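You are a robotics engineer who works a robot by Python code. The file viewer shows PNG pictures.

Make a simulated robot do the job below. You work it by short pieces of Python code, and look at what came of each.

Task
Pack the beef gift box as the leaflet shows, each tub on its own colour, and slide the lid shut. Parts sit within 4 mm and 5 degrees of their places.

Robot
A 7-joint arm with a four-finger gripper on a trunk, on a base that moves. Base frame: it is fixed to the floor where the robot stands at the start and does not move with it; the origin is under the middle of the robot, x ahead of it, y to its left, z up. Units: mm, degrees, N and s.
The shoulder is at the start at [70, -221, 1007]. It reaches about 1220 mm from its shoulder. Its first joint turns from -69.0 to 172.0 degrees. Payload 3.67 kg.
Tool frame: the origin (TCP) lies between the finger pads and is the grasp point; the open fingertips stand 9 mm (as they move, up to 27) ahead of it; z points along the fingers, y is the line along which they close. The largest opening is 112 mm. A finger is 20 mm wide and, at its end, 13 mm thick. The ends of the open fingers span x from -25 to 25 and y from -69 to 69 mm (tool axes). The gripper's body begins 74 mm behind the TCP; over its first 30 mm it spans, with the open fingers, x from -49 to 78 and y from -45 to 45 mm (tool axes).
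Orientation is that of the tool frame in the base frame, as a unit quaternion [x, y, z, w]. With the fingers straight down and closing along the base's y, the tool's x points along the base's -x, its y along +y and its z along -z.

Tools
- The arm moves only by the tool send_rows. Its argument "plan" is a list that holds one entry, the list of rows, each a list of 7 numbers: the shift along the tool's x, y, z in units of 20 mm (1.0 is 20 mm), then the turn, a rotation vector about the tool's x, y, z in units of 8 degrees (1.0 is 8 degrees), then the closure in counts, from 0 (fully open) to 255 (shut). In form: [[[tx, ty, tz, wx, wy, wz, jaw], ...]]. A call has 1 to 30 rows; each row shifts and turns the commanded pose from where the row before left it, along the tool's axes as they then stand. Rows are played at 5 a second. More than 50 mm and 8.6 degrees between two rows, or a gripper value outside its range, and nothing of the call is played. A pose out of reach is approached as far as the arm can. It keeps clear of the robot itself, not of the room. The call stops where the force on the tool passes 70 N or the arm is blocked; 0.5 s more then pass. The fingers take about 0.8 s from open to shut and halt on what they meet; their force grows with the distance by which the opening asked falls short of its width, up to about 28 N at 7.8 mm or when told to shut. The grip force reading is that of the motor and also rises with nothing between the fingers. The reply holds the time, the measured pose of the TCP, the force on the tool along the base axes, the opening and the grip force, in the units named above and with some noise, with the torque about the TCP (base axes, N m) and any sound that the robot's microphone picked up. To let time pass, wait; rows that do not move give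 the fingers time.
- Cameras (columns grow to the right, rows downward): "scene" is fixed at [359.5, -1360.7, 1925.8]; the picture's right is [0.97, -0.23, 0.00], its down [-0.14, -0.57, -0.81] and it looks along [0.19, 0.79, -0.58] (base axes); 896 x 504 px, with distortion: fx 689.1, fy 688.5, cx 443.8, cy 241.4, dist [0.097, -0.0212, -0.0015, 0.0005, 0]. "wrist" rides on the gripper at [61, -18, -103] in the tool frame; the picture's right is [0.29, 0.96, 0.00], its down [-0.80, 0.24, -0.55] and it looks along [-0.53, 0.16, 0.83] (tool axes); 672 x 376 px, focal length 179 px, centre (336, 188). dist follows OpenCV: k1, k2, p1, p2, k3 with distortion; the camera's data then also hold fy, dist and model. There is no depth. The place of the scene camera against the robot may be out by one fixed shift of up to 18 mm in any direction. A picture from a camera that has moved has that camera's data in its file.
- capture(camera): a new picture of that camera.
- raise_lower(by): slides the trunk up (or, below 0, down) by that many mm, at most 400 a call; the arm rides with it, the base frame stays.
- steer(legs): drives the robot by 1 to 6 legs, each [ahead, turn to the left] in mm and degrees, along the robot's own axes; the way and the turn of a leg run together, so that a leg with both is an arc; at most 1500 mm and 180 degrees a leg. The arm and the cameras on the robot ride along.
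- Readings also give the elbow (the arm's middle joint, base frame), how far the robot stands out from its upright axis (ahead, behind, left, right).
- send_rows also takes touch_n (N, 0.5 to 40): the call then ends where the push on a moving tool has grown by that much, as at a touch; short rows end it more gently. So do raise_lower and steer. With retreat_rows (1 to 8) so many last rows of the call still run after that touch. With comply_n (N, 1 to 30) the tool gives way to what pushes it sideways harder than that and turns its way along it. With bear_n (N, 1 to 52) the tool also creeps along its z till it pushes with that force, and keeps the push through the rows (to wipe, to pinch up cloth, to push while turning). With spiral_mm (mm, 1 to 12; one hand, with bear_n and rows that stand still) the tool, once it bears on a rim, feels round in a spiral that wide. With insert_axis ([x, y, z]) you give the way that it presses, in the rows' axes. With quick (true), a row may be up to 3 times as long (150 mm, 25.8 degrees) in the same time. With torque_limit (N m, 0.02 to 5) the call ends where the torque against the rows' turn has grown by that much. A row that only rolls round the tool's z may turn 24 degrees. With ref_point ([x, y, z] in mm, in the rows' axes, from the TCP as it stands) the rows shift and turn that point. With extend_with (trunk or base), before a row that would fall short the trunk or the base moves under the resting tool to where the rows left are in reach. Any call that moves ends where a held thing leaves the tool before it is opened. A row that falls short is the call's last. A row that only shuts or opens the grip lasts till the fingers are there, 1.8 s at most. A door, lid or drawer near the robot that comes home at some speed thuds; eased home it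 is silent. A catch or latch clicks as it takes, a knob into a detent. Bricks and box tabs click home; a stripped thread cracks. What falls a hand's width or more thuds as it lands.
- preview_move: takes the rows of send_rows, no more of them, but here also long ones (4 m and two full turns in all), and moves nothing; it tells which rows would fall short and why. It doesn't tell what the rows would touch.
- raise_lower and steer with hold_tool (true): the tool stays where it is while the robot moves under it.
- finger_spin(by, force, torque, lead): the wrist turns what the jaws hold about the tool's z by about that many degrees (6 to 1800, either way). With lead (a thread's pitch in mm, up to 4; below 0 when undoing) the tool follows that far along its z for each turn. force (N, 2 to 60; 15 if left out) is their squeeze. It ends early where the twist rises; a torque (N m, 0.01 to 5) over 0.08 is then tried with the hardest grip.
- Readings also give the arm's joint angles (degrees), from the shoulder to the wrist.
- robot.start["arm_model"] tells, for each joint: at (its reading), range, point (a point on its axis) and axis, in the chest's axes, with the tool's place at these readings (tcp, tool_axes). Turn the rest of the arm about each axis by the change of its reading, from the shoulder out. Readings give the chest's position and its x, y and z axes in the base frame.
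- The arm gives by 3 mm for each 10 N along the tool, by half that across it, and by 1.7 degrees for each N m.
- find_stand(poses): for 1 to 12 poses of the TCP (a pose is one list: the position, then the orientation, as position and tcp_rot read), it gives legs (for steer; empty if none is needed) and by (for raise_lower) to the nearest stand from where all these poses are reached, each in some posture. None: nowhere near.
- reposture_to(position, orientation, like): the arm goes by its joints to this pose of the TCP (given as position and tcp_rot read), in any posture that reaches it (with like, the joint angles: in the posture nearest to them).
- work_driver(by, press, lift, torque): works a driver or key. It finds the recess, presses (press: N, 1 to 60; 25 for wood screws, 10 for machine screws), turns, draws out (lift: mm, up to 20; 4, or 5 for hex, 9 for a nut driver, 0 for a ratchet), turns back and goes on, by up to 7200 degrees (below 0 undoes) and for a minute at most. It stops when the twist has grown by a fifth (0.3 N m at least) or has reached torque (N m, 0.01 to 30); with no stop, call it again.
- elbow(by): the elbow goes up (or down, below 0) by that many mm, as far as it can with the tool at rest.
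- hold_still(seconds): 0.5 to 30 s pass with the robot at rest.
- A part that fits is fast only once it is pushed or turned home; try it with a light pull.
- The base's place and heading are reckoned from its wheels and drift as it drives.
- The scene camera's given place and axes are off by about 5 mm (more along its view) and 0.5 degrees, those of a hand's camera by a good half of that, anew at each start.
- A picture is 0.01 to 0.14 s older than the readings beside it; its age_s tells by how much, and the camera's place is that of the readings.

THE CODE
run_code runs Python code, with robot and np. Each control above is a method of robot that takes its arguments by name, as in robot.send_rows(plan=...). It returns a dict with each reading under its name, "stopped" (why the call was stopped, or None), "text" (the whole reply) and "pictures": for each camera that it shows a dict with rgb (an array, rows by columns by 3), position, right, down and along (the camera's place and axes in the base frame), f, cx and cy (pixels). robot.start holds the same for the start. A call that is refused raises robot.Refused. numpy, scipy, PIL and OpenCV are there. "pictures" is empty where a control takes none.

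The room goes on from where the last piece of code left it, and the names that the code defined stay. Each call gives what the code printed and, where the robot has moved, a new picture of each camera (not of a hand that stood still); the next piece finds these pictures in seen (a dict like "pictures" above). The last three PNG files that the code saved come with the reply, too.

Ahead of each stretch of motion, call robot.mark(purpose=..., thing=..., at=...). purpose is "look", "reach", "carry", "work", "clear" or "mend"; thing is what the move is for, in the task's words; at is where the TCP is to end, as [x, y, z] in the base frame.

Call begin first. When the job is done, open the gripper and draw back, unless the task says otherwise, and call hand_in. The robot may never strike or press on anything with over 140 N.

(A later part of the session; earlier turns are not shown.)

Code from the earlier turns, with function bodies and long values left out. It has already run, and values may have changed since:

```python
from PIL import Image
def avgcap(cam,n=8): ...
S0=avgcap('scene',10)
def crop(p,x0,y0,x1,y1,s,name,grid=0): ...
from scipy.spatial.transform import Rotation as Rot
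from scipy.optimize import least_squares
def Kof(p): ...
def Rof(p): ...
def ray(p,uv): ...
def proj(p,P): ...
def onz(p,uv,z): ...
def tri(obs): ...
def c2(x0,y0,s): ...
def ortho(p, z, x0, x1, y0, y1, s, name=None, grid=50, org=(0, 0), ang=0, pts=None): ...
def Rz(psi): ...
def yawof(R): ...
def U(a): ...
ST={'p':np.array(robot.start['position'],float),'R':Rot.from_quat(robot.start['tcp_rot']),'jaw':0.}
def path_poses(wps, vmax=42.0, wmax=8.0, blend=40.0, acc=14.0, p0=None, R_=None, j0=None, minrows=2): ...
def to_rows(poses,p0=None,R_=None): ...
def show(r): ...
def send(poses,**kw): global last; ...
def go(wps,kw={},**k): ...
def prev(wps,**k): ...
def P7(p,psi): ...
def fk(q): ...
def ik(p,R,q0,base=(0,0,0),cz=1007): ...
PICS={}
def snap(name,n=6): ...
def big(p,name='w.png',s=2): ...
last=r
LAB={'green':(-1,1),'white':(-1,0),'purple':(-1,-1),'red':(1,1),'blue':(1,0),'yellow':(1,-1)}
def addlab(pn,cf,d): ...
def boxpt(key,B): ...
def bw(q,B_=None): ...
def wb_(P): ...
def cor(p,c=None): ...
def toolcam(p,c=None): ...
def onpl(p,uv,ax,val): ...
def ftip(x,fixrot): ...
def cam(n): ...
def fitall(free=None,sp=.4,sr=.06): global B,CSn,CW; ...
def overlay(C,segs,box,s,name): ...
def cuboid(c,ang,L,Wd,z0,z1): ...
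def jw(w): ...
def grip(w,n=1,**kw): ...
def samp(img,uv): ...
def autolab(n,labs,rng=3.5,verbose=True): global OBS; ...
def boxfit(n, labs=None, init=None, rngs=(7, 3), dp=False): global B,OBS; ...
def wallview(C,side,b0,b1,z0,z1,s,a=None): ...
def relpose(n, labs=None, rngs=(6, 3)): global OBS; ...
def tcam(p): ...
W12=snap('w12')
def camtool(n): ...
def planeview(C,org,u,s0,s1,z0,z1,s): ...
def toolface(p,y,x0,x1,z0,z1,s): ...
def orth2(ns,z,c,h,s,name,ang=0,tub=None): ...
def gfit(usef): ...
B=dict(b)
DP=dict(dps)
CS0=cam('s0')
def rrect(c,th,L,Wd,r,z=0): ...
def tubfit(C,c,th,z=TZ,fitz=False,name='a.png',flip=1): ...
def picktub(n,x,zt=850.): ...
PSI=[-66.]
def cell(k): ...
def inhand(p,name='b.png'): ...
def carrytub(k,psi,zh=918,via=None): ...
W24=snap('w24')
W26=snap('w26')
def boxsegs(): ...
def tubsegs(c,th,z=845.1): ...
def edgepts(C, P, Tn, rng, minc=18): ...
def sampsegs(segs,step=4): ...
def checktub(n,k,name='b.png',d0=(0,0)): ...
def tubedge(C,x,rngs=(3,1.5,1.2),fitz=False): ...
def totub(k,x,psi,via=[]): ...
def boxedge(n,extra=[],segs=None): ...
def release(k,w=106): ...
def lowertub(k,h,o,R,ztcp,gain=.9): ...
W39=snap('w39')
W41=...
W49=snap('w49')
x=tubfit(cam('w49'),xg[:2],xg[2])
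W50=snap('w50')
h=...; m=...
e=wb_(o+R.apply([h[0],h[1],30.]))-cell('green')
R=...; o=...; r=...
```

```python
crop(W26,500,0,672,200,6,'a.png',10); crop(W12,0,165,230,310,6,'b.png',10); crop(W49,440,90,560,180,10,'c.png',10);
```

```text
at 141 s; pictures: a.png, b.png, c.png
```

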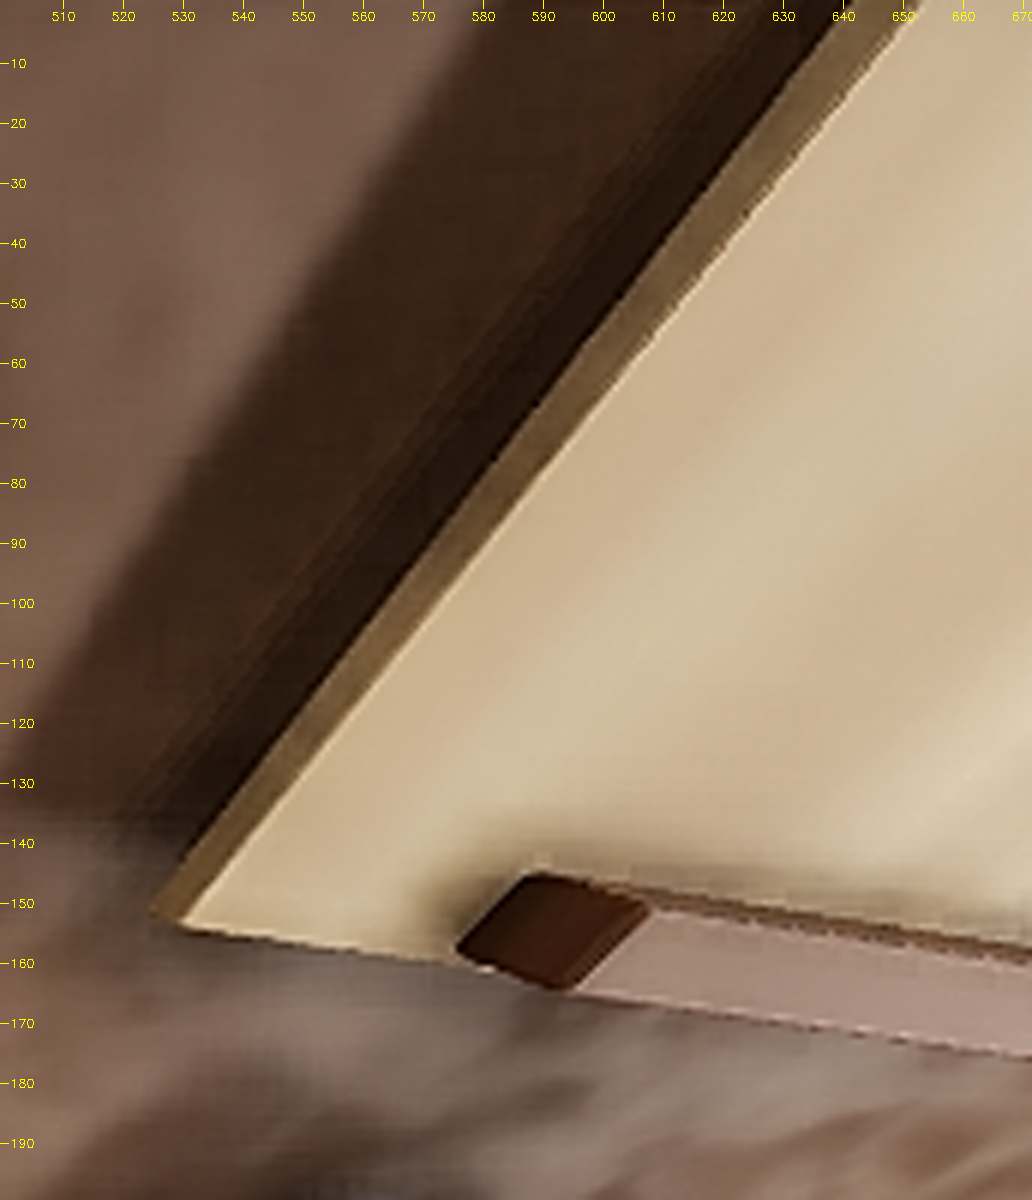

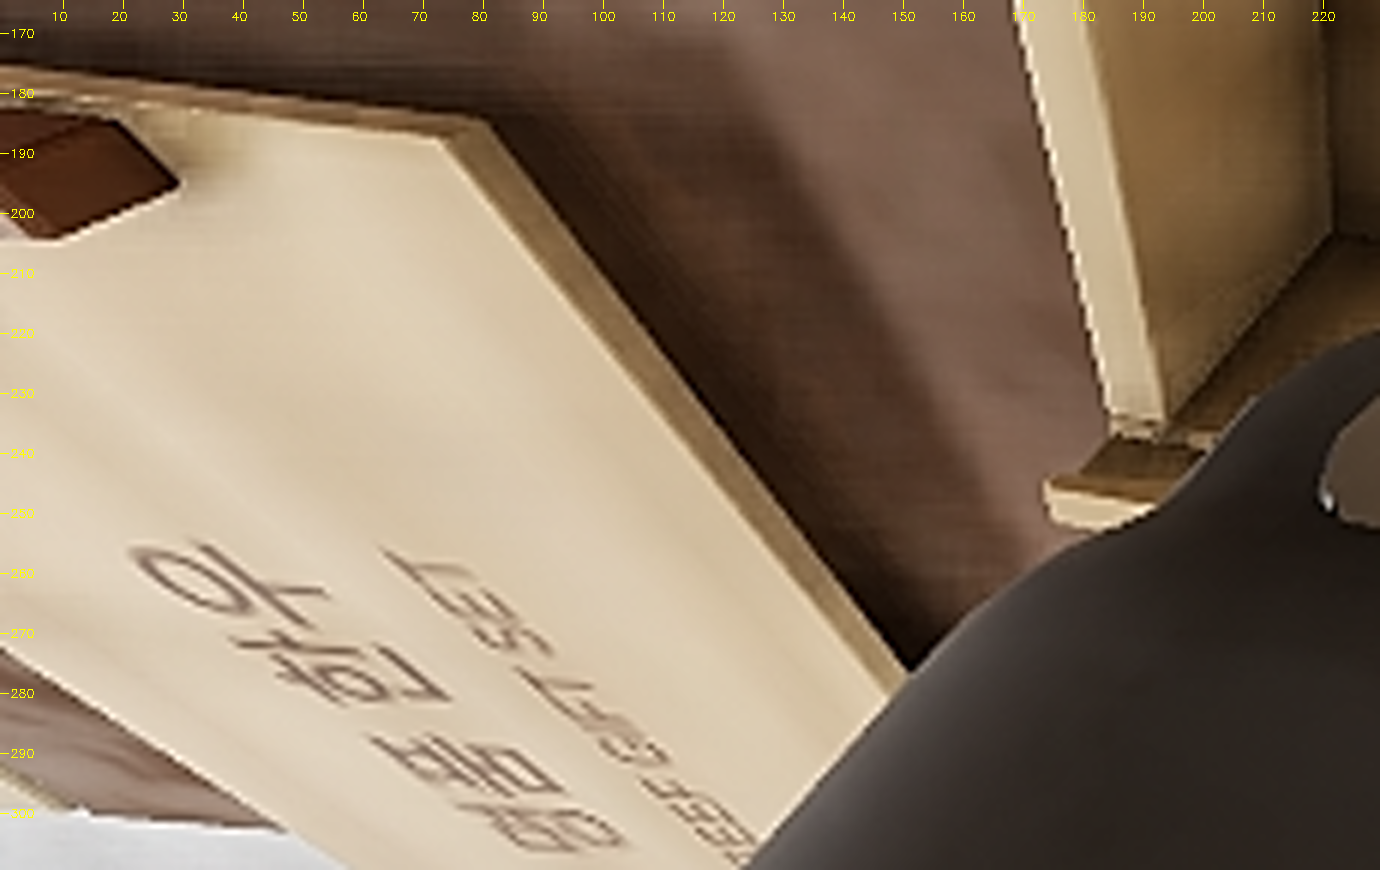

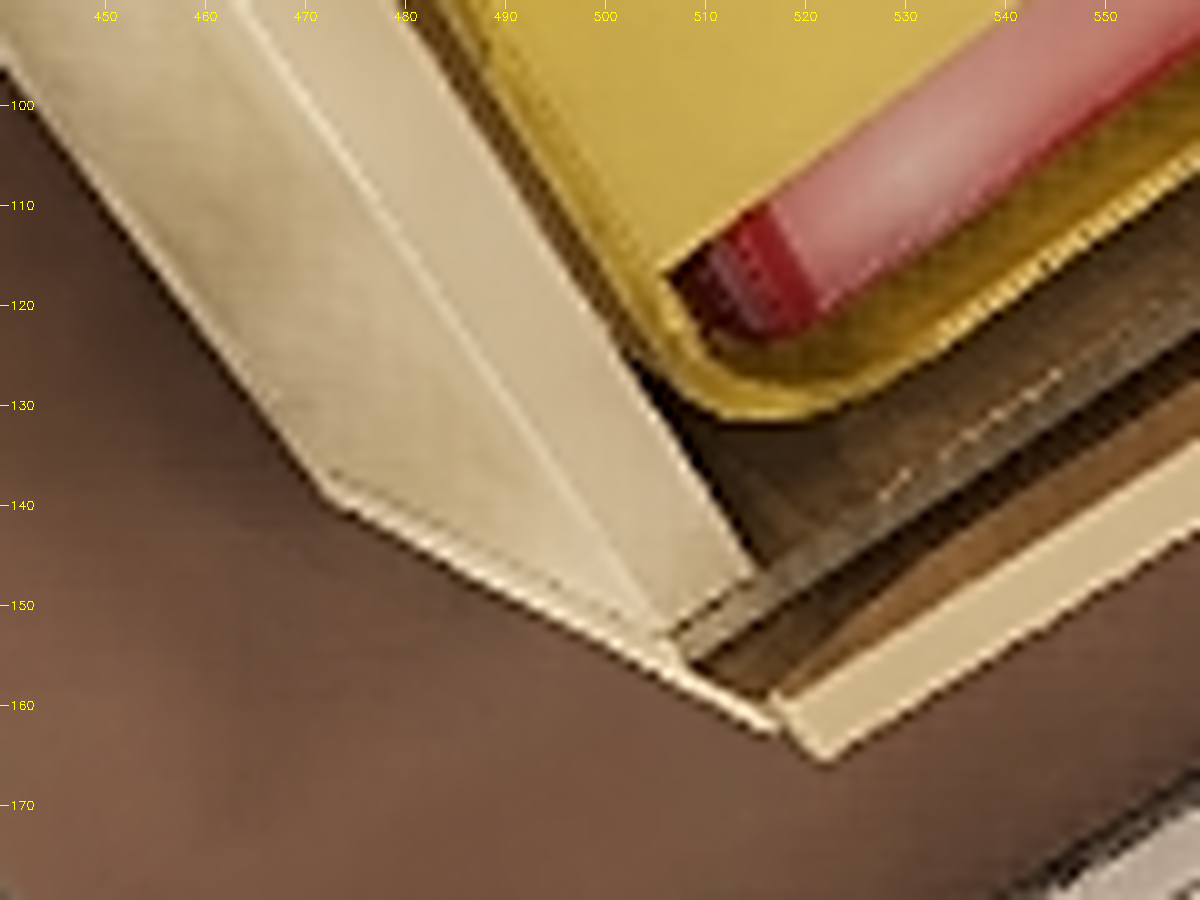

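```python
boxedge('w24');boxedge('w26');boxedge('w41');relpose('w12');boxedge('w43');boxedge('w46')
f24=c2(470,0,7);f41=c2(20,170,7);fs=c2(545,245,8);f26=c2(500,0,6);f12=c2(0,165,6)
# lid frame: origin at the middle of the near edge, u along the lid, v to the left
LO=[('w24','NLt',f24(170,970)),('w24','NLb',f24(143,962)),('w24','NRt',f24(1155,1129)),('w24','bLfb',f24(490,915)),('w24','bLnb',f24(430,995)),('w24','bLft',f24(585,950)),('w24','bLnt',f24(520,1030)),('w24','bRft',f24(1138,1040)),('w24','bRnt',f24(1062,1110)),
('w41','NRt',f41(137,85)),('w41','NLt',f41(1190,199)),('w41','NLb',f41(1210,187)),('w41','bRnt',f41(312,167)),('w41','bRft',f41(358,220)),('w41','bLnt',f41(885,225)),('w41','bLft',f41(915,281)),('w41','bLnb',f41(950,181)),('w41','bLfb',f41(977,232)),('w41','bRnb',f41(395,126)),
('w26','NLt',f26(183,922)),('w26','NLb',f26(147,912)),('w26','bLfb',f26(530,868)),('w26','bLnb',f26(452,950)),('w26','bLft',f26(655,909)),('w26','bLnt',f26(570,993)),
('w12','NLt',f12(440,142)),('w12','NLb',f12(485,118)),('w12','bLfb',f12(182,185)),('w12','bLnb',f12(115,117)),('w12','bLft',f12(45,243)),
('s0','NLt',fs(66,571)),('s0','NRt',fs(616,912)),('s0','FLt',fs(740,78)),('s0','FRt',fs(1268,338)),
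('w39','NLb',(161.2,19.3)),('w39','NRb',(420,19.3))]
LD=dict(x=945.,y=-320.,ang=30.,zt=830.,t=5.,L=352.,W=188.,bu0=4.,bu1=20.,bW=110.,bh=14.)
def lidpt(k,D):
    if k[0]=='b': q=(D['bu1'] if k[2]=='f' else D['bu0'],D['bW']/2*(1 if k[1]=='L' else -1),D['zt']+(D['bh'] if k[3]=='t' else 0))
    else: q=(D['L'] if k[0]=='F' else 0,D['W']/2*(1 if k[1]=='L' else -1),D['zt']-(D['t'] if k[2]=='b' else 0))
    return np.array([D['x'],D['y'],q[2]])+q[0]*U(D['ang'])+q[1]*U(D['ang']+90)
CC={n:cam(n) for n in set(o[0] for o in LO)}
def fl(x):
    D=dict(zip(LD,x)); return np.ravel([proj(CC[n],lidpt(k,D))-uv for n,k,uv in LO])
s=least_squares(fl,list(LD.values()),loss='soft_l1',f_scale=.5); LD=dict(zip(LD,s.x)); print({k:round(float(v),1) for k,v in LD.items()})
for o_,e in zip(LO,s.fun.reshape(-1,2)): 
    if np.abs(e).max()>1: print(o_[:2],e)
boxedge('w49')
ims=[wallview(cam('w49'),1,-170,-110,835,870,10),wallview(cam('w49'),1,-170,-110,835,870,10,a=95)]
ims2=[wallview(cam('w3'),-1,-170,-110,835,870,10),wallview(cam('w16'),1,-170,-110,835,870,10)]
Image.fromarray(np.vstack([np.hstack(ims),np.hstack(ims2)])).save('a.png')
ortho(cam('w49'),851.5,70,110,-175,-125,16,'b.png',grid=5,org=(B['x'],B['y']),ang=B['ang']);
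crop(W39,0,170,150,245,9,'c.png',10);
```

```text
w24 inliers 397 tool in box [43.65, -102.24, 916.89] yaw rel -180.02 | meas [44.4, -100.4, 918.5] cmd [45.2, -103.2, 918.0]
w26 inliers 340 tool in box [45.02, -101.8, 871.08] yaw rel -180.39 | meas [44.8, -100.6, 871.1] cmd [45.2, -102.9, 871.8]
w41 inliers 431 tool in box [-47.15, -103.45, 917.76] yaw rel -0.08 | meas [-46.9, -103.1, 917.9] cmd [-46.4, -103.0, 918.0]
w12 15 med res 0.06 DP [0.74, 0.55, 1.28, 0.06, 0.03, -0.01] tool in box [-0.02, -51.78, 854.46] yaw rel 0.13 tilt [-0.0, 0.04] | cmd in box [-1.26, -51.68, 853.4] 0.14
w43 inliers 380 tool in box [-48.51, -102.7, 874.88] yaw rel 0.27 | meas [-48.1, -102.9, 874.7] cmd [-46.8, -102.4, 873.2]
w46 inliers 387 tool in box [-47.12, -1.71, 913.95] yaw rel 0.08 | meas [-47.5, -3.4, 912.4] cmd [-46.4, -0.0, 912.0]
{'x': 946.6, 'y': -319.6, 'ang': 30.1, 'zt': 821.4, 't': 5.5, 'L': 349.2, 'W': 188.2, 'bu0': 2.7, 'bu1': 15.5, 'bW': 97.4, 'bh': 14.5}
('w24', 'bLft') [ 0.3 -1. ]
('w24', 'bRft') [ 1.1 -0.2]
('w41', 'NRt') [-1.4 -0.7]
('w41', 'bRnb') [ 1.5 -0.5]
('w12', 'NLt') [-0.  -1.6]
('w12', 'bLfb') [ 0.  -1.4]
('w12', 'bLnb') [ 0.  -1.5]
('w12', 'bLft') [-0.7 -1.4]
('s0', 'NRt') [-1.  -1.6]
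('w39', 'NLb') [-0.  -3.9]
('w39', 'NRb') [-2.4 -1.4]
w49 inliers 87 tool in box [-20.85, -259.97, 893.55] yaw rel -66.34 | meas [-19.7, -258.6, 892.9] cmd [-18.7, -257.2, 890.0]
at 141 s; pictures: a.png, b.png, c.png
```

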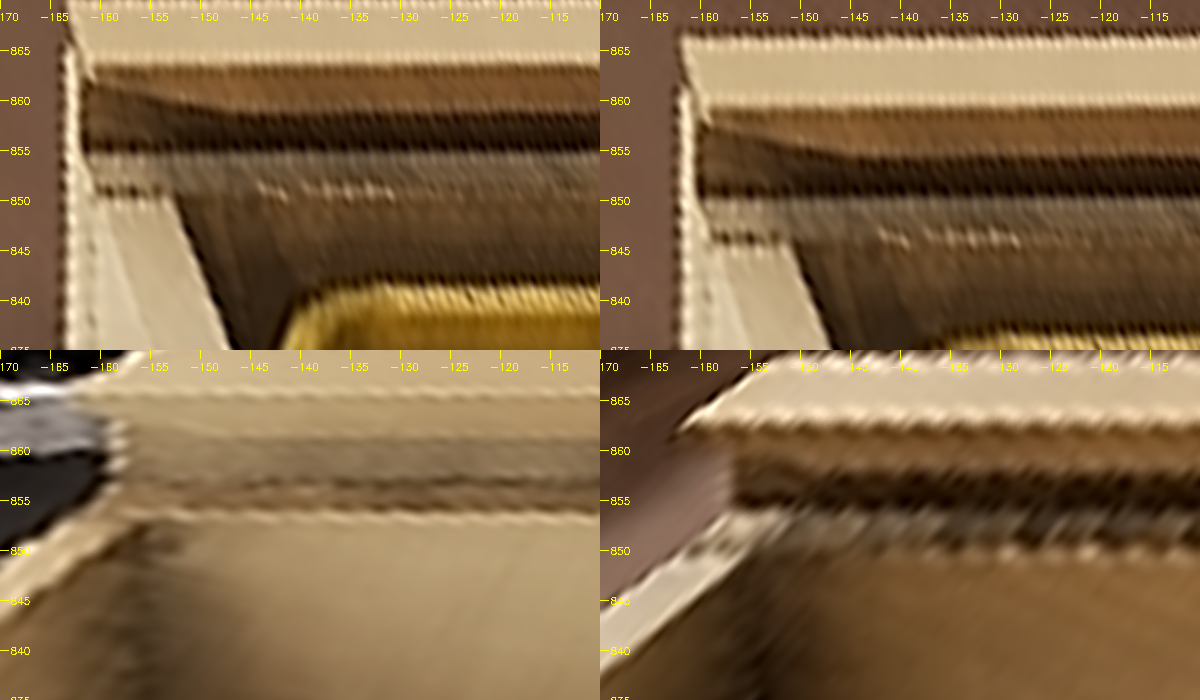

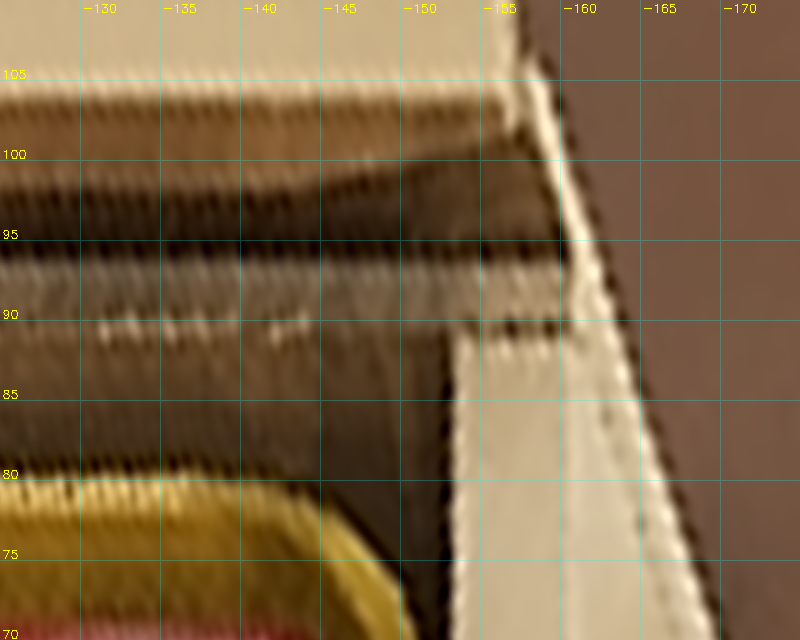

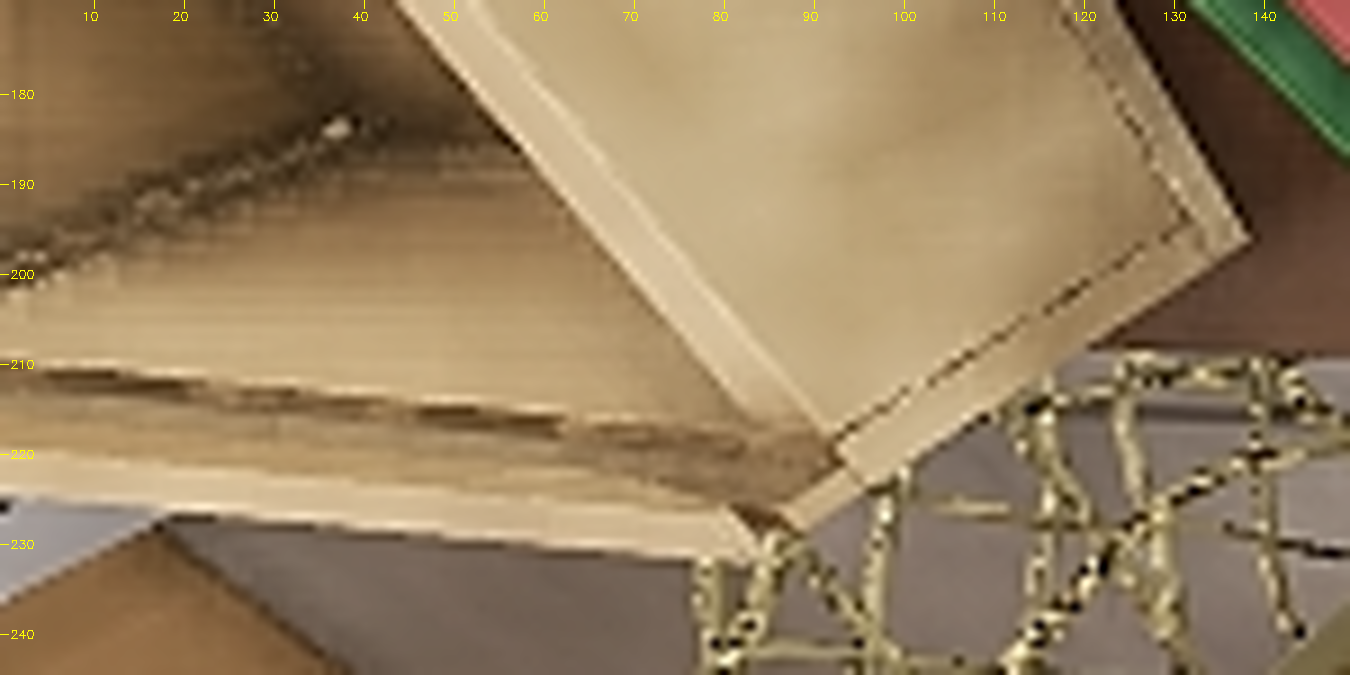

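```python
print('red leaflet',onz(CS0,(697.5,372),799),onz(CS0,(768,250),1060),onz(CS0,(890,494),799))
print('beef leaflet S',onz(CS0,fs(228,362),799),onz(CS0,fs(603,122),799),onz(CS0,(627,179.5),1060))
bar=np.array([LD['x'],LD['y'],0])+9.1*U(LD['ang']); print(bar)
pre=bw([0,-160.4-12-340,886]); print(pre)
prev([((627,57,925),22),((bar[0],bar[1],900),-59.9),((bar[0],bar[1],850),-59.9),((890,-400,900),-30),(pre,25),(bw([0,-151,886]),22)])
q=np.array(last['joint angles'])
for p,psi in[((bar[0],bar[1],850),-59.9),((890,-400,900),-30),(pre,22),(bw([0,-300,886]),22),(bw([0,-151,886]),22)]:
    q,e=ik(p,Rz(psi),q,(0,0,21.7)); print(q,'%.1f'%e)
```

```text
red leaflet [1147.8 -460.6  799. ] [1281.5 -397.1 1060. ] [1318.5 -800.1  799. ]
beef leaflet S [ 995.2 -137.1  799. ] [1164.   -49.4  799. ] [1132.6  -64.7 1060. ]
[ 954.5 -315.1    0. ]
[ 900.  -495.3  886. ]
would fall short: row 5, 6 (row 5: joint 7 at its end (1 is at the shoulder); short by 20.0 mm and 12.0 degrees; another posture of the arm reaches the last pose; with extend_with the robot looks for a place from which the rows are in reach)
[111.7  67.2  66.5  78.4  98.7  88.4 -89. ] 0.0
[ 117.8   77.9   69.    85.7   95.2   96.7 -121.3] 0.0
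[ 116.3   82.2   70.9   83.7   90.    96.5 -172. ] 37.8
[ 115.9   78.8   71.4  101.3   96.1   95.8 -158.4] 0.0
[ 114.9   71.3   72.   111.1   99.3   92.5 -141.6] 0.0
at 141 s; pictures: scene, wrist
```

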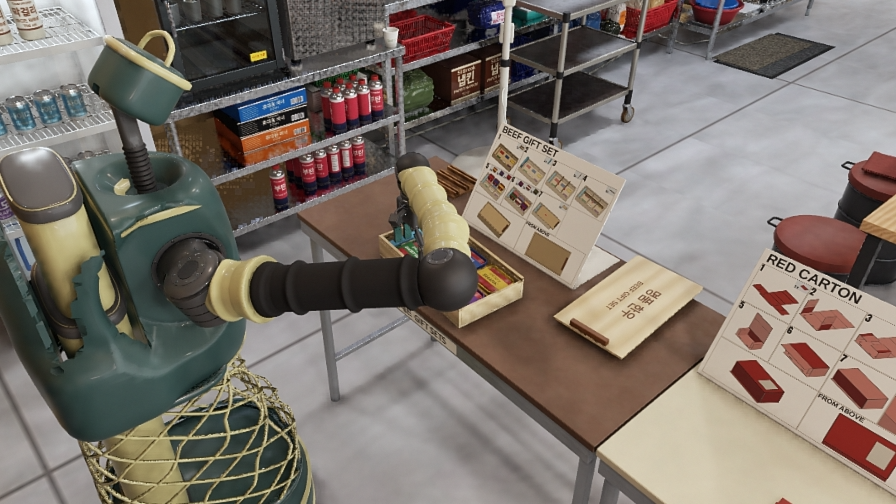

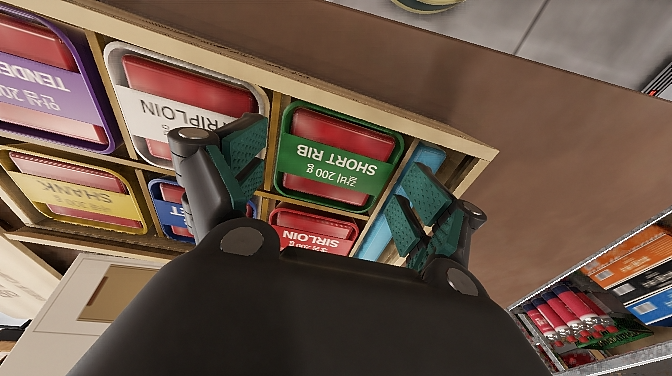

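```python
BASE=(0,0,21.7); Bz=Rot.from_euler('z',21.7,degrees=True); cz=last['chest position'][2]; print(cz,last['trunk travel left (down, up)'])
def W_(p): return Bz.apply(p)+[0,0,cz]
def leafd(P):
    # signed distance in front of the beef leaflet's face (large when beside or above it)
    d=(P-[799.5,238,799]); dep=d@U(26.7); al=d@U(116.7); n=np.array([-261,150])/301
    s=(dep*150+d[2]*261)/301; dn=dep*n[0]+d[2]*n[1]
    return np.linalg.norm([dn,max(0,s-301,-s),max(0,al,-al-423)])
q0=np.array(last['joint angles'])
for ps,z1 in[((627,57,930),930),((700,-120,960),940),((760,-260,960),930)]:
  for psi0 in(22,-40):
    qa,e=ik(ps,Rz(psi0),q0,BASE,cz); qb,e=ik((bar[0],bar[1],z1),Rz(-59.9),qa,BASE,cz); qb=qb*[1,1,1,1,1,-1,1]+[0,0,0,0,-180,0,180]
    print(ps,psi0,qa,qb); dev=0; ml=1e9; mz=1e9
    A_=np.array(ps,float); B_=np.array([bar[0],bar[1],z1]); e_=(B_-A_)/np.linalg.norm(B_-A_)
    for t in np.linspace(0,1,21):
        p,R,_=fk(qa+(qb-qa)*t); p=W_(p); R=Bz*R; d=p-A_; dev=max(dev,np.linalg.norm(d-e_*np.clip(d@e_,0,np.linalg.norm(B_-A_))))
        pts=[p+R.apply(v) for v in[(x,y,z) for x,y,z in[(25,35,28),(-25,35,28),(25,-35,28),(-25,-35,28),(90,50,-74),(90,-50,-74),(-50,50,-74),(-50,-50,-74)]]]
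        ml=min(ml,min(leafd(x) for x in pts)); mz=min(mz,min(x[2] for x in pts))
    print('   dev %.0f leaflet %.0f minz %.0f'%(dev,ml,mz))
for base in[(0,0,21.7),(0,0,0),(92,-39,-23),(184,-78,-23),(138,-59,0),(100,-100,10),(75,-185,21.7)]:
    q=np.array([116,82,70,84,90,96,-160.]); out=[]
    for p,psi in[((bar[0],bar[1],850),-59.9),(pre,22),(bw([0,-151,886]),22)]:
        qq,e=ik(p,Rz(psi),q,base,cz); out.append((round(qq[6]),round(e,1)))
    print(base,out)
```

```text
1006.0 [-453.0, 387.0]
(627, 57, 930) 22 [ 117.1   51.7   75.9  121.3  108.    87.9 -113.1] [116.9  65.9  67.7  76.4 -80.2 -95.   90.3]
   dev 365 leaflet 66 minz 902
(627, 57, 930) -40 [121.9  50.8  70.1 121.3 109.7  84.8 -52.2] [119.8  65.4  63.3  76.4 -78.5 -93.6  90.1]
   dev 361 leaflet 64 minz 902
(700, -120, 960) 22 [ 120.2   69.6   75.7  117.3  105.7   97.8 -132.7] [116.4  65.9  69.5  76.  -80.7 -96.3  90.3]
   dev 356 leaflet 78 minz 911
(700, -120, 960) -40 [123.   69.3  72.4 117.3 106.3  96.8 -71.1] [117.4  65.7  68.   76.  -80.1 -95.8  90.2]
   dev 354 leaflet 76 minz 911
(760, -260, 960) 22 [ 120.4   79.1   76.   108.8  100.5  103.2 -150.1] [114.3  66.3  71.6  76.4 -81.7 -96.2  90.5]
   dev 335 leaflet 76 minz 901
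(760, -260, 960) -40 [121.5  79.   74.7 108.8 100.7 102.9 -88.2] [114.1  66.3  72.   76.4 -81.8 -96.3  90.5]
   dev 335 leaflet 75 minz 901
(0, 0, 21.7) [(-89, np.float64(0.0)), (-172, np.float64(37.8)), (-142, np.float64(0.0))]
(0, 0, 0) [(-94, np.float64(0.0)), (-172, np.float64(41.9)), (-146, np.float64(0.0))]
(92, -39, -23) [(-91, np.float64(0.0)), (-172, np.float64(27.7)), (-143, np.float64(0.0))]
(184, -78, -23) [(-78, np.float64(0.0)), (-171, np.float64(0.0)), (-132, np.float64(0.0))]
(138, -59, 0) [(-76, np.float64(0.0)), (-170, np.float64(0.0)), (-129, np.float64(0.0))]
(100, -100, 10) [(-74, np.float64(0.0)), (-167, np.float64(0.0)), (-127, np.float64(0.0))]
(75, -185, 21.7) [(-68, np.float64(0.0)), (-160, np.float64(0.0)), (-121, np.float64(0.0))]
at 141 s; pictures: none, as the robot has not moved
```

```python
print('fridge corners on the floor',onz(cam('w49'),[(87,272),(75,170),(40,335)],0))
print(onz(cam('w39'),[(476,246),(630,252)],0))
q=np.array(last['joint angles'])
q,e=ik((790,-200,935),Rz(-20),q,(0,0,21.7),cz)
for base in[(0,0,21.7),(0,0,0),(0,0,-20),(0,0,-38.3),(78,-62,-38.3),(157,-124,-38.3),(157,-124,-18),(157,-124,1.7)]:
    q,e=ik((790,-200,935),Rz(-20),q,base,cz); el=Rot.from_euler('z',base[2],degrees=True).apply(fk(q)[2][3])+[base[0],base[1],cz]; print(base,q,'%.1f'%e,el)
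for p,psi in[((bar[0],bar[1],850),-59.9),((890,-400,900),-30),(pre,22),(bw([0,-151,886]),22)]:
    q,e=ik(p,Rz(psi),q,(157,-124,1.7),cz); print(q,'%.1f'%e)
S1=avgcap('scene',8); PICS['s1']=S1
im=ortho(cam('s1'),0,-500,1100,-1000,600,.6,'a.png',grid=200)
```

```text
fridge corners on the floor [[ 1079.9 -3210.7     0. ]
 [  441.4 -1957.      0. ]
 [ 1649.5 -5830.8     0. ]]
[[  460.1 -2030.2     0. ]
 [ 1094.1 -3262.7    -0. ]]
(0, 0, 21.7) [ 119.2   72.4   72.1  106.   101.    97.2 -105.3] 0.0 [ 486.  -567.1 1089.2]
(0, 0, 0) [ 111.    42.3   76.8   94.   105.5   90.2 -110. ] 0.0 [ 454.4 -544.9 1145.2]
(0, 0, -20) [ 107.5   15.7   80.9   79.7  107.3   89.  -117.5] 0.0 [ 412.6 -498.8 1154.1]
(0, 0, -38.3) [ 106.4   -8.1   84.2   64.4  108.2   89.8 -126.7] 0.0 [ 369.9 -434.8 1146.6]
(78, -62, -38.3) [ 108.5   -4.9   85.4   80.2  109.3   87.3 -114.4] 0.0 [ 429.5 -518.8 1167.3]
(157, -124, -38.3) [ 110.7   -4.1   87.    92.5  110.5   84.8 -103.1] 0.0 [ 499.6 -582.7 1186.9]
(157, -124, -18) [111.8  18.2  82.5 104.5 110.   84.6 -94.1] 0.0 [ 563.4 -623.4 1189.4]
(157, -124, 1.7) [114.7  41.6  78.4 115.8 108.7  86.8 -86.5] 0.0 [ 620.7 -650.4 1172. ]
[108.7  43.4  70.9  95.9 102.9  82.8 -69. ] 0.0
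[ 112.8   55.1   73.2  104.8  103.    88.9 -100.7] 0.0
[ 111.    61.6   73.9  101.3  100.1   90.6 -162. ] 0.0
[ 111.5   38.    77.5  119.   105.3   83.  -122.2] 0.0
at 141 s; pictures: a.png
```

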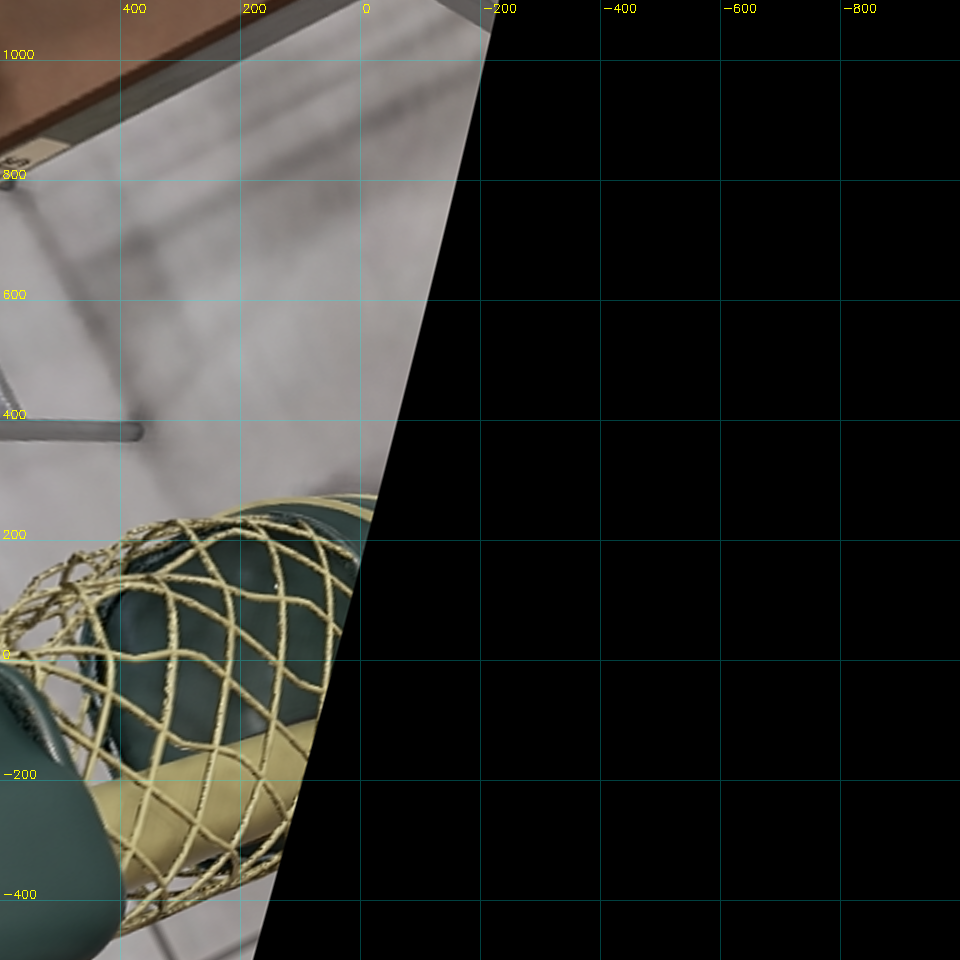

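```python
robot.mark(purpose='reach',thing='lid',at=[bar[0],bar[1],851])
p=ST['p']
r=go([((p[0],p[1],930),None,None),((790,-200,940),-20,jw(34))],blend=[30]); PSI[0]=-20
W54=snap('w54'); big(W54); o,R=boxedge('w54')
for k in('purple','yellow','white','blue'): checktub('w54',k,name=None)
r=robot.steer(legs=[[0,-60],[200,0],[0,40]],hold_tool=True); last=r; print(r['text'])
ST['p']=np.array(r['position'],float); ST['R']=Rot.from_quat(r['tcp_rot'])
W55=snap('w55'); big(W55,'a.png')
```

```text
t 144.4 pos [789.7, -201.4, 941.2] yaw -19.9 z-axis [0.1 0.1] F [0.5, -0.3, 0.0] T [0.01, -0.02, 0.02] w 33.4 ff 0.0 stop None 
  J [122.5, 71.9, 69.3, 105.9, 102.0, 97.1, -105.5] elbow [485.4, -569.6, 1097.0] cmd-meas [ 0.3  1.4 -1.2]
   joints allow a turn about the tool's z of: [280.0, -60.0]
w54 inliers 277 tool in box [9.26, -198.03, 942.18] yaw rel -41.76 | meas [7.1, -198.6, 941.2] cmd [7.9, -197.4, 940.0]
purple offset in cell [ 0.6 -0.1] yaw 0.7 137
yellow offset in cell [ 1.1 -0.6] yaw 0.3 198
white offset in cell [-0.6  0.1] yaw 0.9 47
blue offset in cell [-1.3  0.6] yaw -0.0 188
time_s: 163.5
position: [790.6, -182.3, 942.2]
tcp_rot: [0.162, 0.987, 0.003, 0.001]
force: [0.0, -0.3, 0.2]
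wrist_torque: [-0.01, -0.02, -0.02]
width: 33.9
finger_force: 0.1
joint angles: [118.1, 42.0, 75.4, 116.3, 110.4, 85.1, -87.1]
elbow: [625.0, -636.5, 1189.9]
trunk travel left (down, up): [-453.0, 387.0]
robot x, y, heading: [159.3, -118.9, 3.3]
stands out: [680.0, 280.0, 300.0, 630.0]
chest position: [159.3, -120.6, 1005.1]
chest axes: [[0.9982, 0.0606, -0.0002], [-0.0606, 0.9982, 0.0005], [0.0002, -0.0005, 1.0]]
at 164 s; pictures: scene, wrist, w.png, a.png
```

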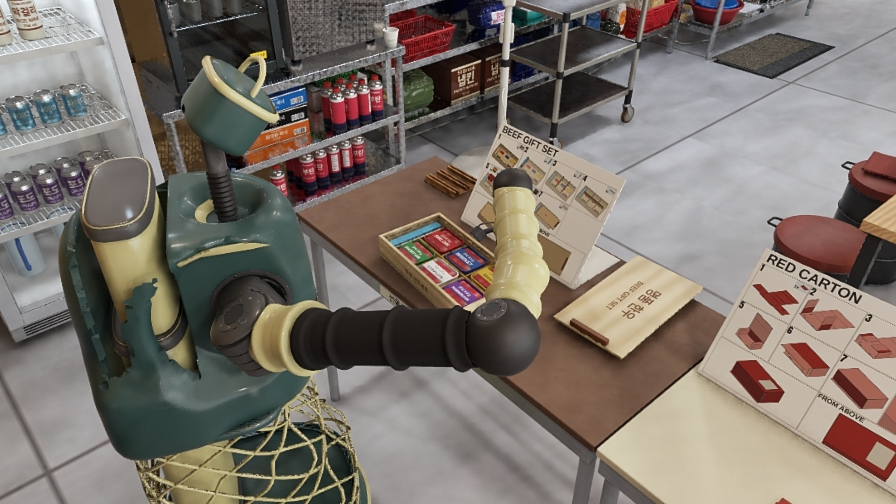

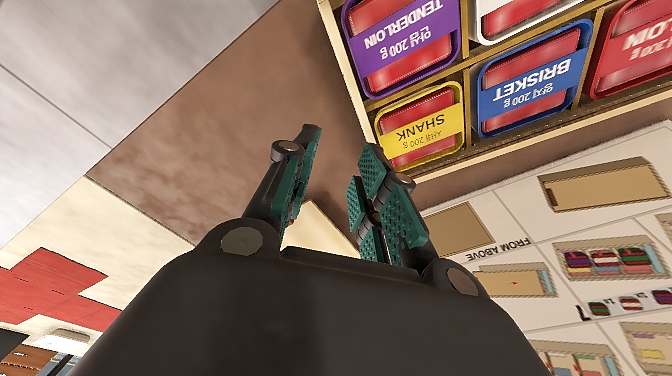

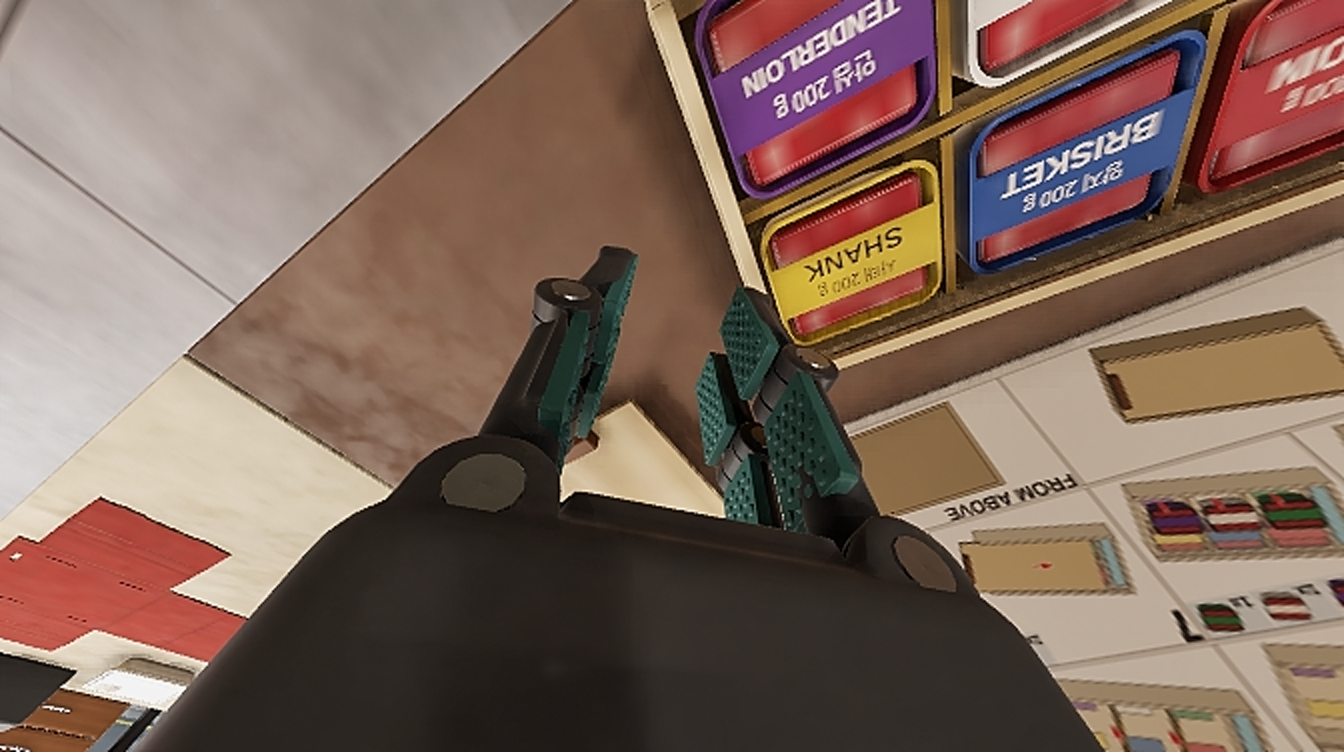

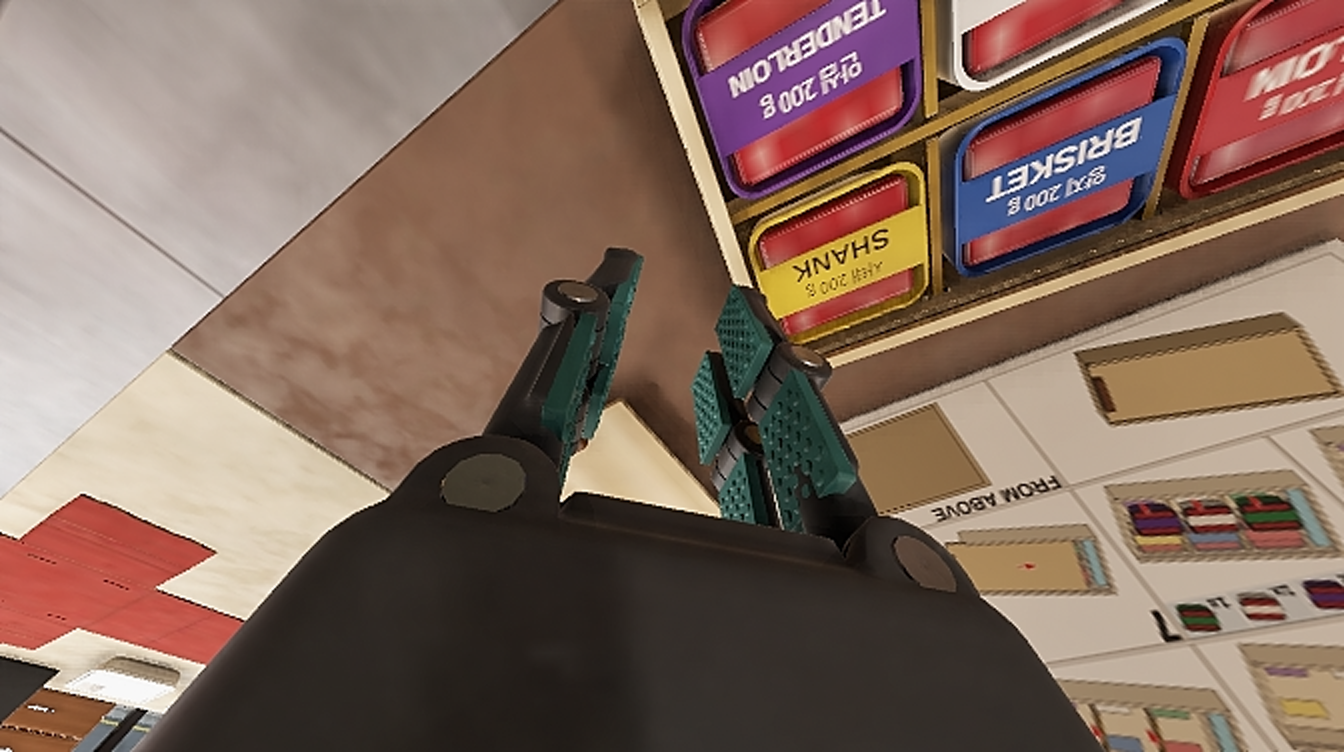

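```python
OFF={'yellow':(1.0,-.7,0),'blue':(-1.4,.5,0),'red':(-.1,-.5,.7),'purple':(.9,0,.6),'white':(-.6,.4,.7),'green':(-.4,-.7,-.2)}
def alltubs(ks=LAB):
    s=[]
    for k in ks:
        c=bw(cell(k)+[OFF[k][0],OFF[k][1],845.1]); th=B['ang']+OFF[k][2]; s+=tubsegs(c,th)
        for sg in(1,-1): s.append((c+sg*16.2*U(th)-35*U(th+90),c+sg*16.2*U(th)+35*U(th+90)))
    return s
Bold=dict(B)
# first guess from the yellow tub
x=tubfit(cam('w55'),bw(cell('yellow')+[1,-.7,0])[:2]+[0,8],B['ang']+.5,z=845.1,name=None)
B['ang']=x[2]; d=x[:2]-bw(cell('yellow')+[1,-.7,0])[:2]; B['x']+=d[0]; B['y']+=d[1]
def boxpose(n,extra=lambda:alltubs(),rngs=(4,2.5,1.5,1.5),segs=boxsegs):
    DP[n]=np.zeros(6); C=cam(n); dz=0
    for rng in rngs:
        P,Tn=sampsegs(segs()+extra()); Pb=wb_(P); q,nn,ok=edgepts(C,P+[0,0,dz],Tn,rng)
        def f(x):
            b=dict(B); b['x'],b['y'],b['ang']=x[:3]; return np.r_[((proj(C,bw(Pb[ok],b)+[0,0,x[3]])-q[ok])*nn[ok]).sum(1),x[3]*.3]
        s=least_squares(f,[B['x'],B['y'],B['ang'],dz],loss='cauchy',f_scale=.3); B['x'],B['y'],B['ang'],dz=s.x
    print(n,'box',np.round(s.x,2).tolist(),'inl',(np.abs(s.fun)<.4).sum(),'of',ok.sum())
boxpose('w55')
overlay(cam('w55'),boxsegs()+alltubs(),(300,0,672,220),4,'a.png')
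def old2new(P):
    d=np.array(P,float)-[Bold['x'],Bold['y'],0]; return bw(np.array([d@U(Bold['ang']),d@U(Bold['ang']+90),d[2]]))
dang=B['ang']-Bold['ang']; barn=old2new(bar); print(dang,barn,camtool('w55')[0])
```

```text
tub [789.49, -87.0, 22.85, 845.1]
w55 box [706.12, -9.87, 22.49, 0.49] inl 544 of 764
0.6107226572265461 [ 954.7 -302.5    0. ] [ 790.3 -182.9  941.9]
at 164 s; pictures: a.png
```

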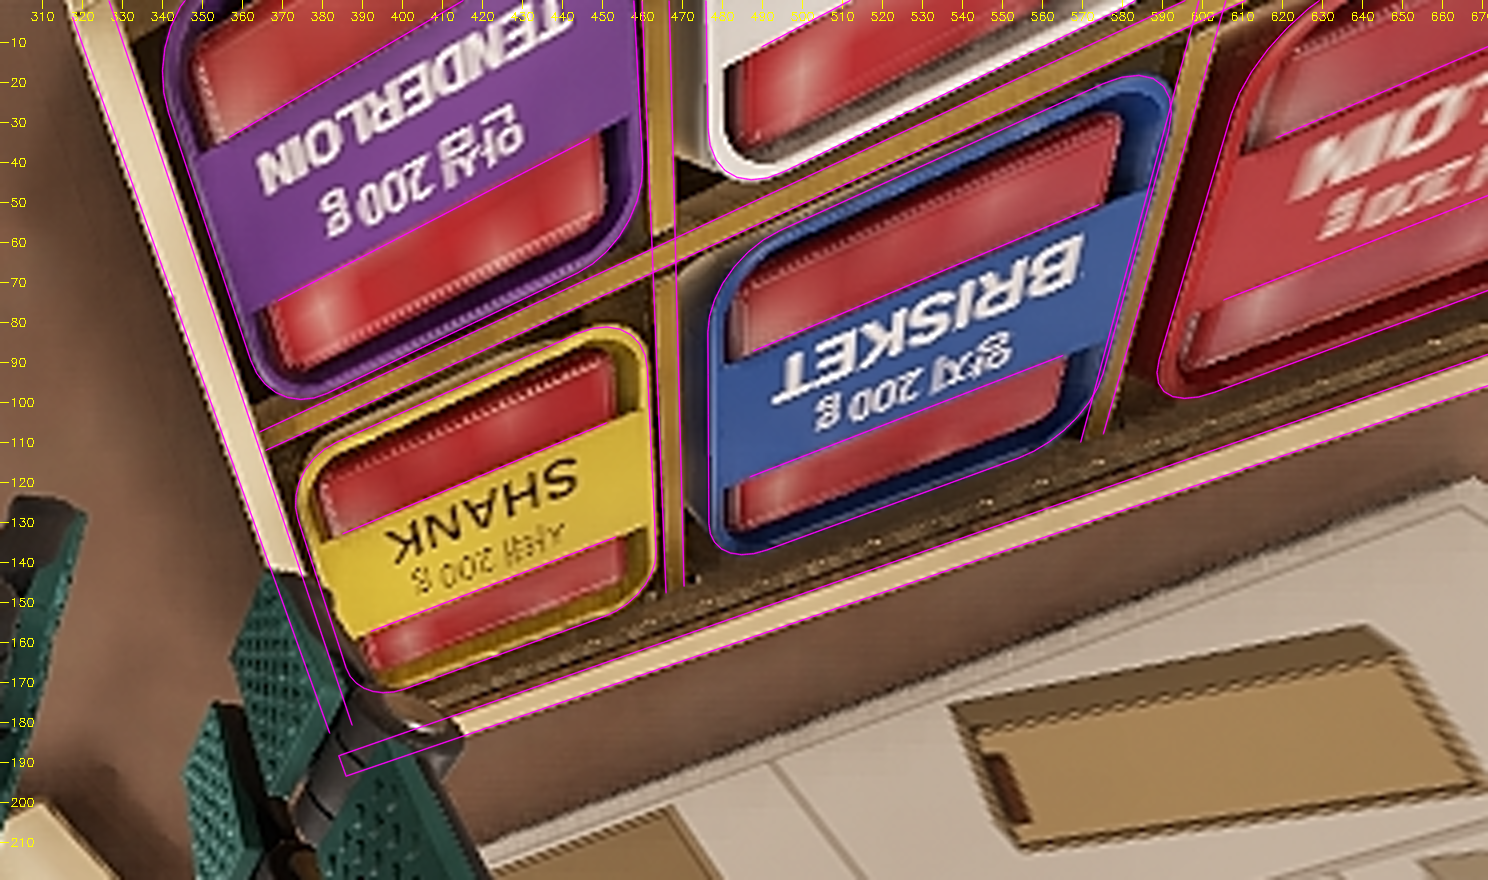

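```python
psi=LD['ang']+dang-90
r=go([((barn[0]-12,barn[1]+8,925),psi+2,jw(32)),((barn[0],barn[1],888),psi,jw(32))],blend=25); PSI[0]=psi
W56=snap('w56'); big(W56)
pre=bw([0,-160.4-12-340,886])
prev([((barn[0],barn[1],850),psi),((890,-400,900),-30),(pre,B['ang']+2),(bw([0,-151,886]),B['ang'])])
```

```text
t 166.4 pos [956.9, -303.9, 886.8] yaw -59.2 z-axis [-0.  -0.3] F [-0.5, 0.0, -0.1] T [0.01, -0.01, -0.01] w 31.9 ff 0.0 stop None 
  J [114.2, 44.2, 67.4, 96.3, 106.5, 83.4, -69.7] elbow [627.8, -653.2, 1156.2] cmd-meas [-2.2  1.4  1.2]
   joints allow a turn about the tool's z of: [270.0, -100.0]
every row is in reach
at 166 s; pictures: scene, wrist, w.png
```

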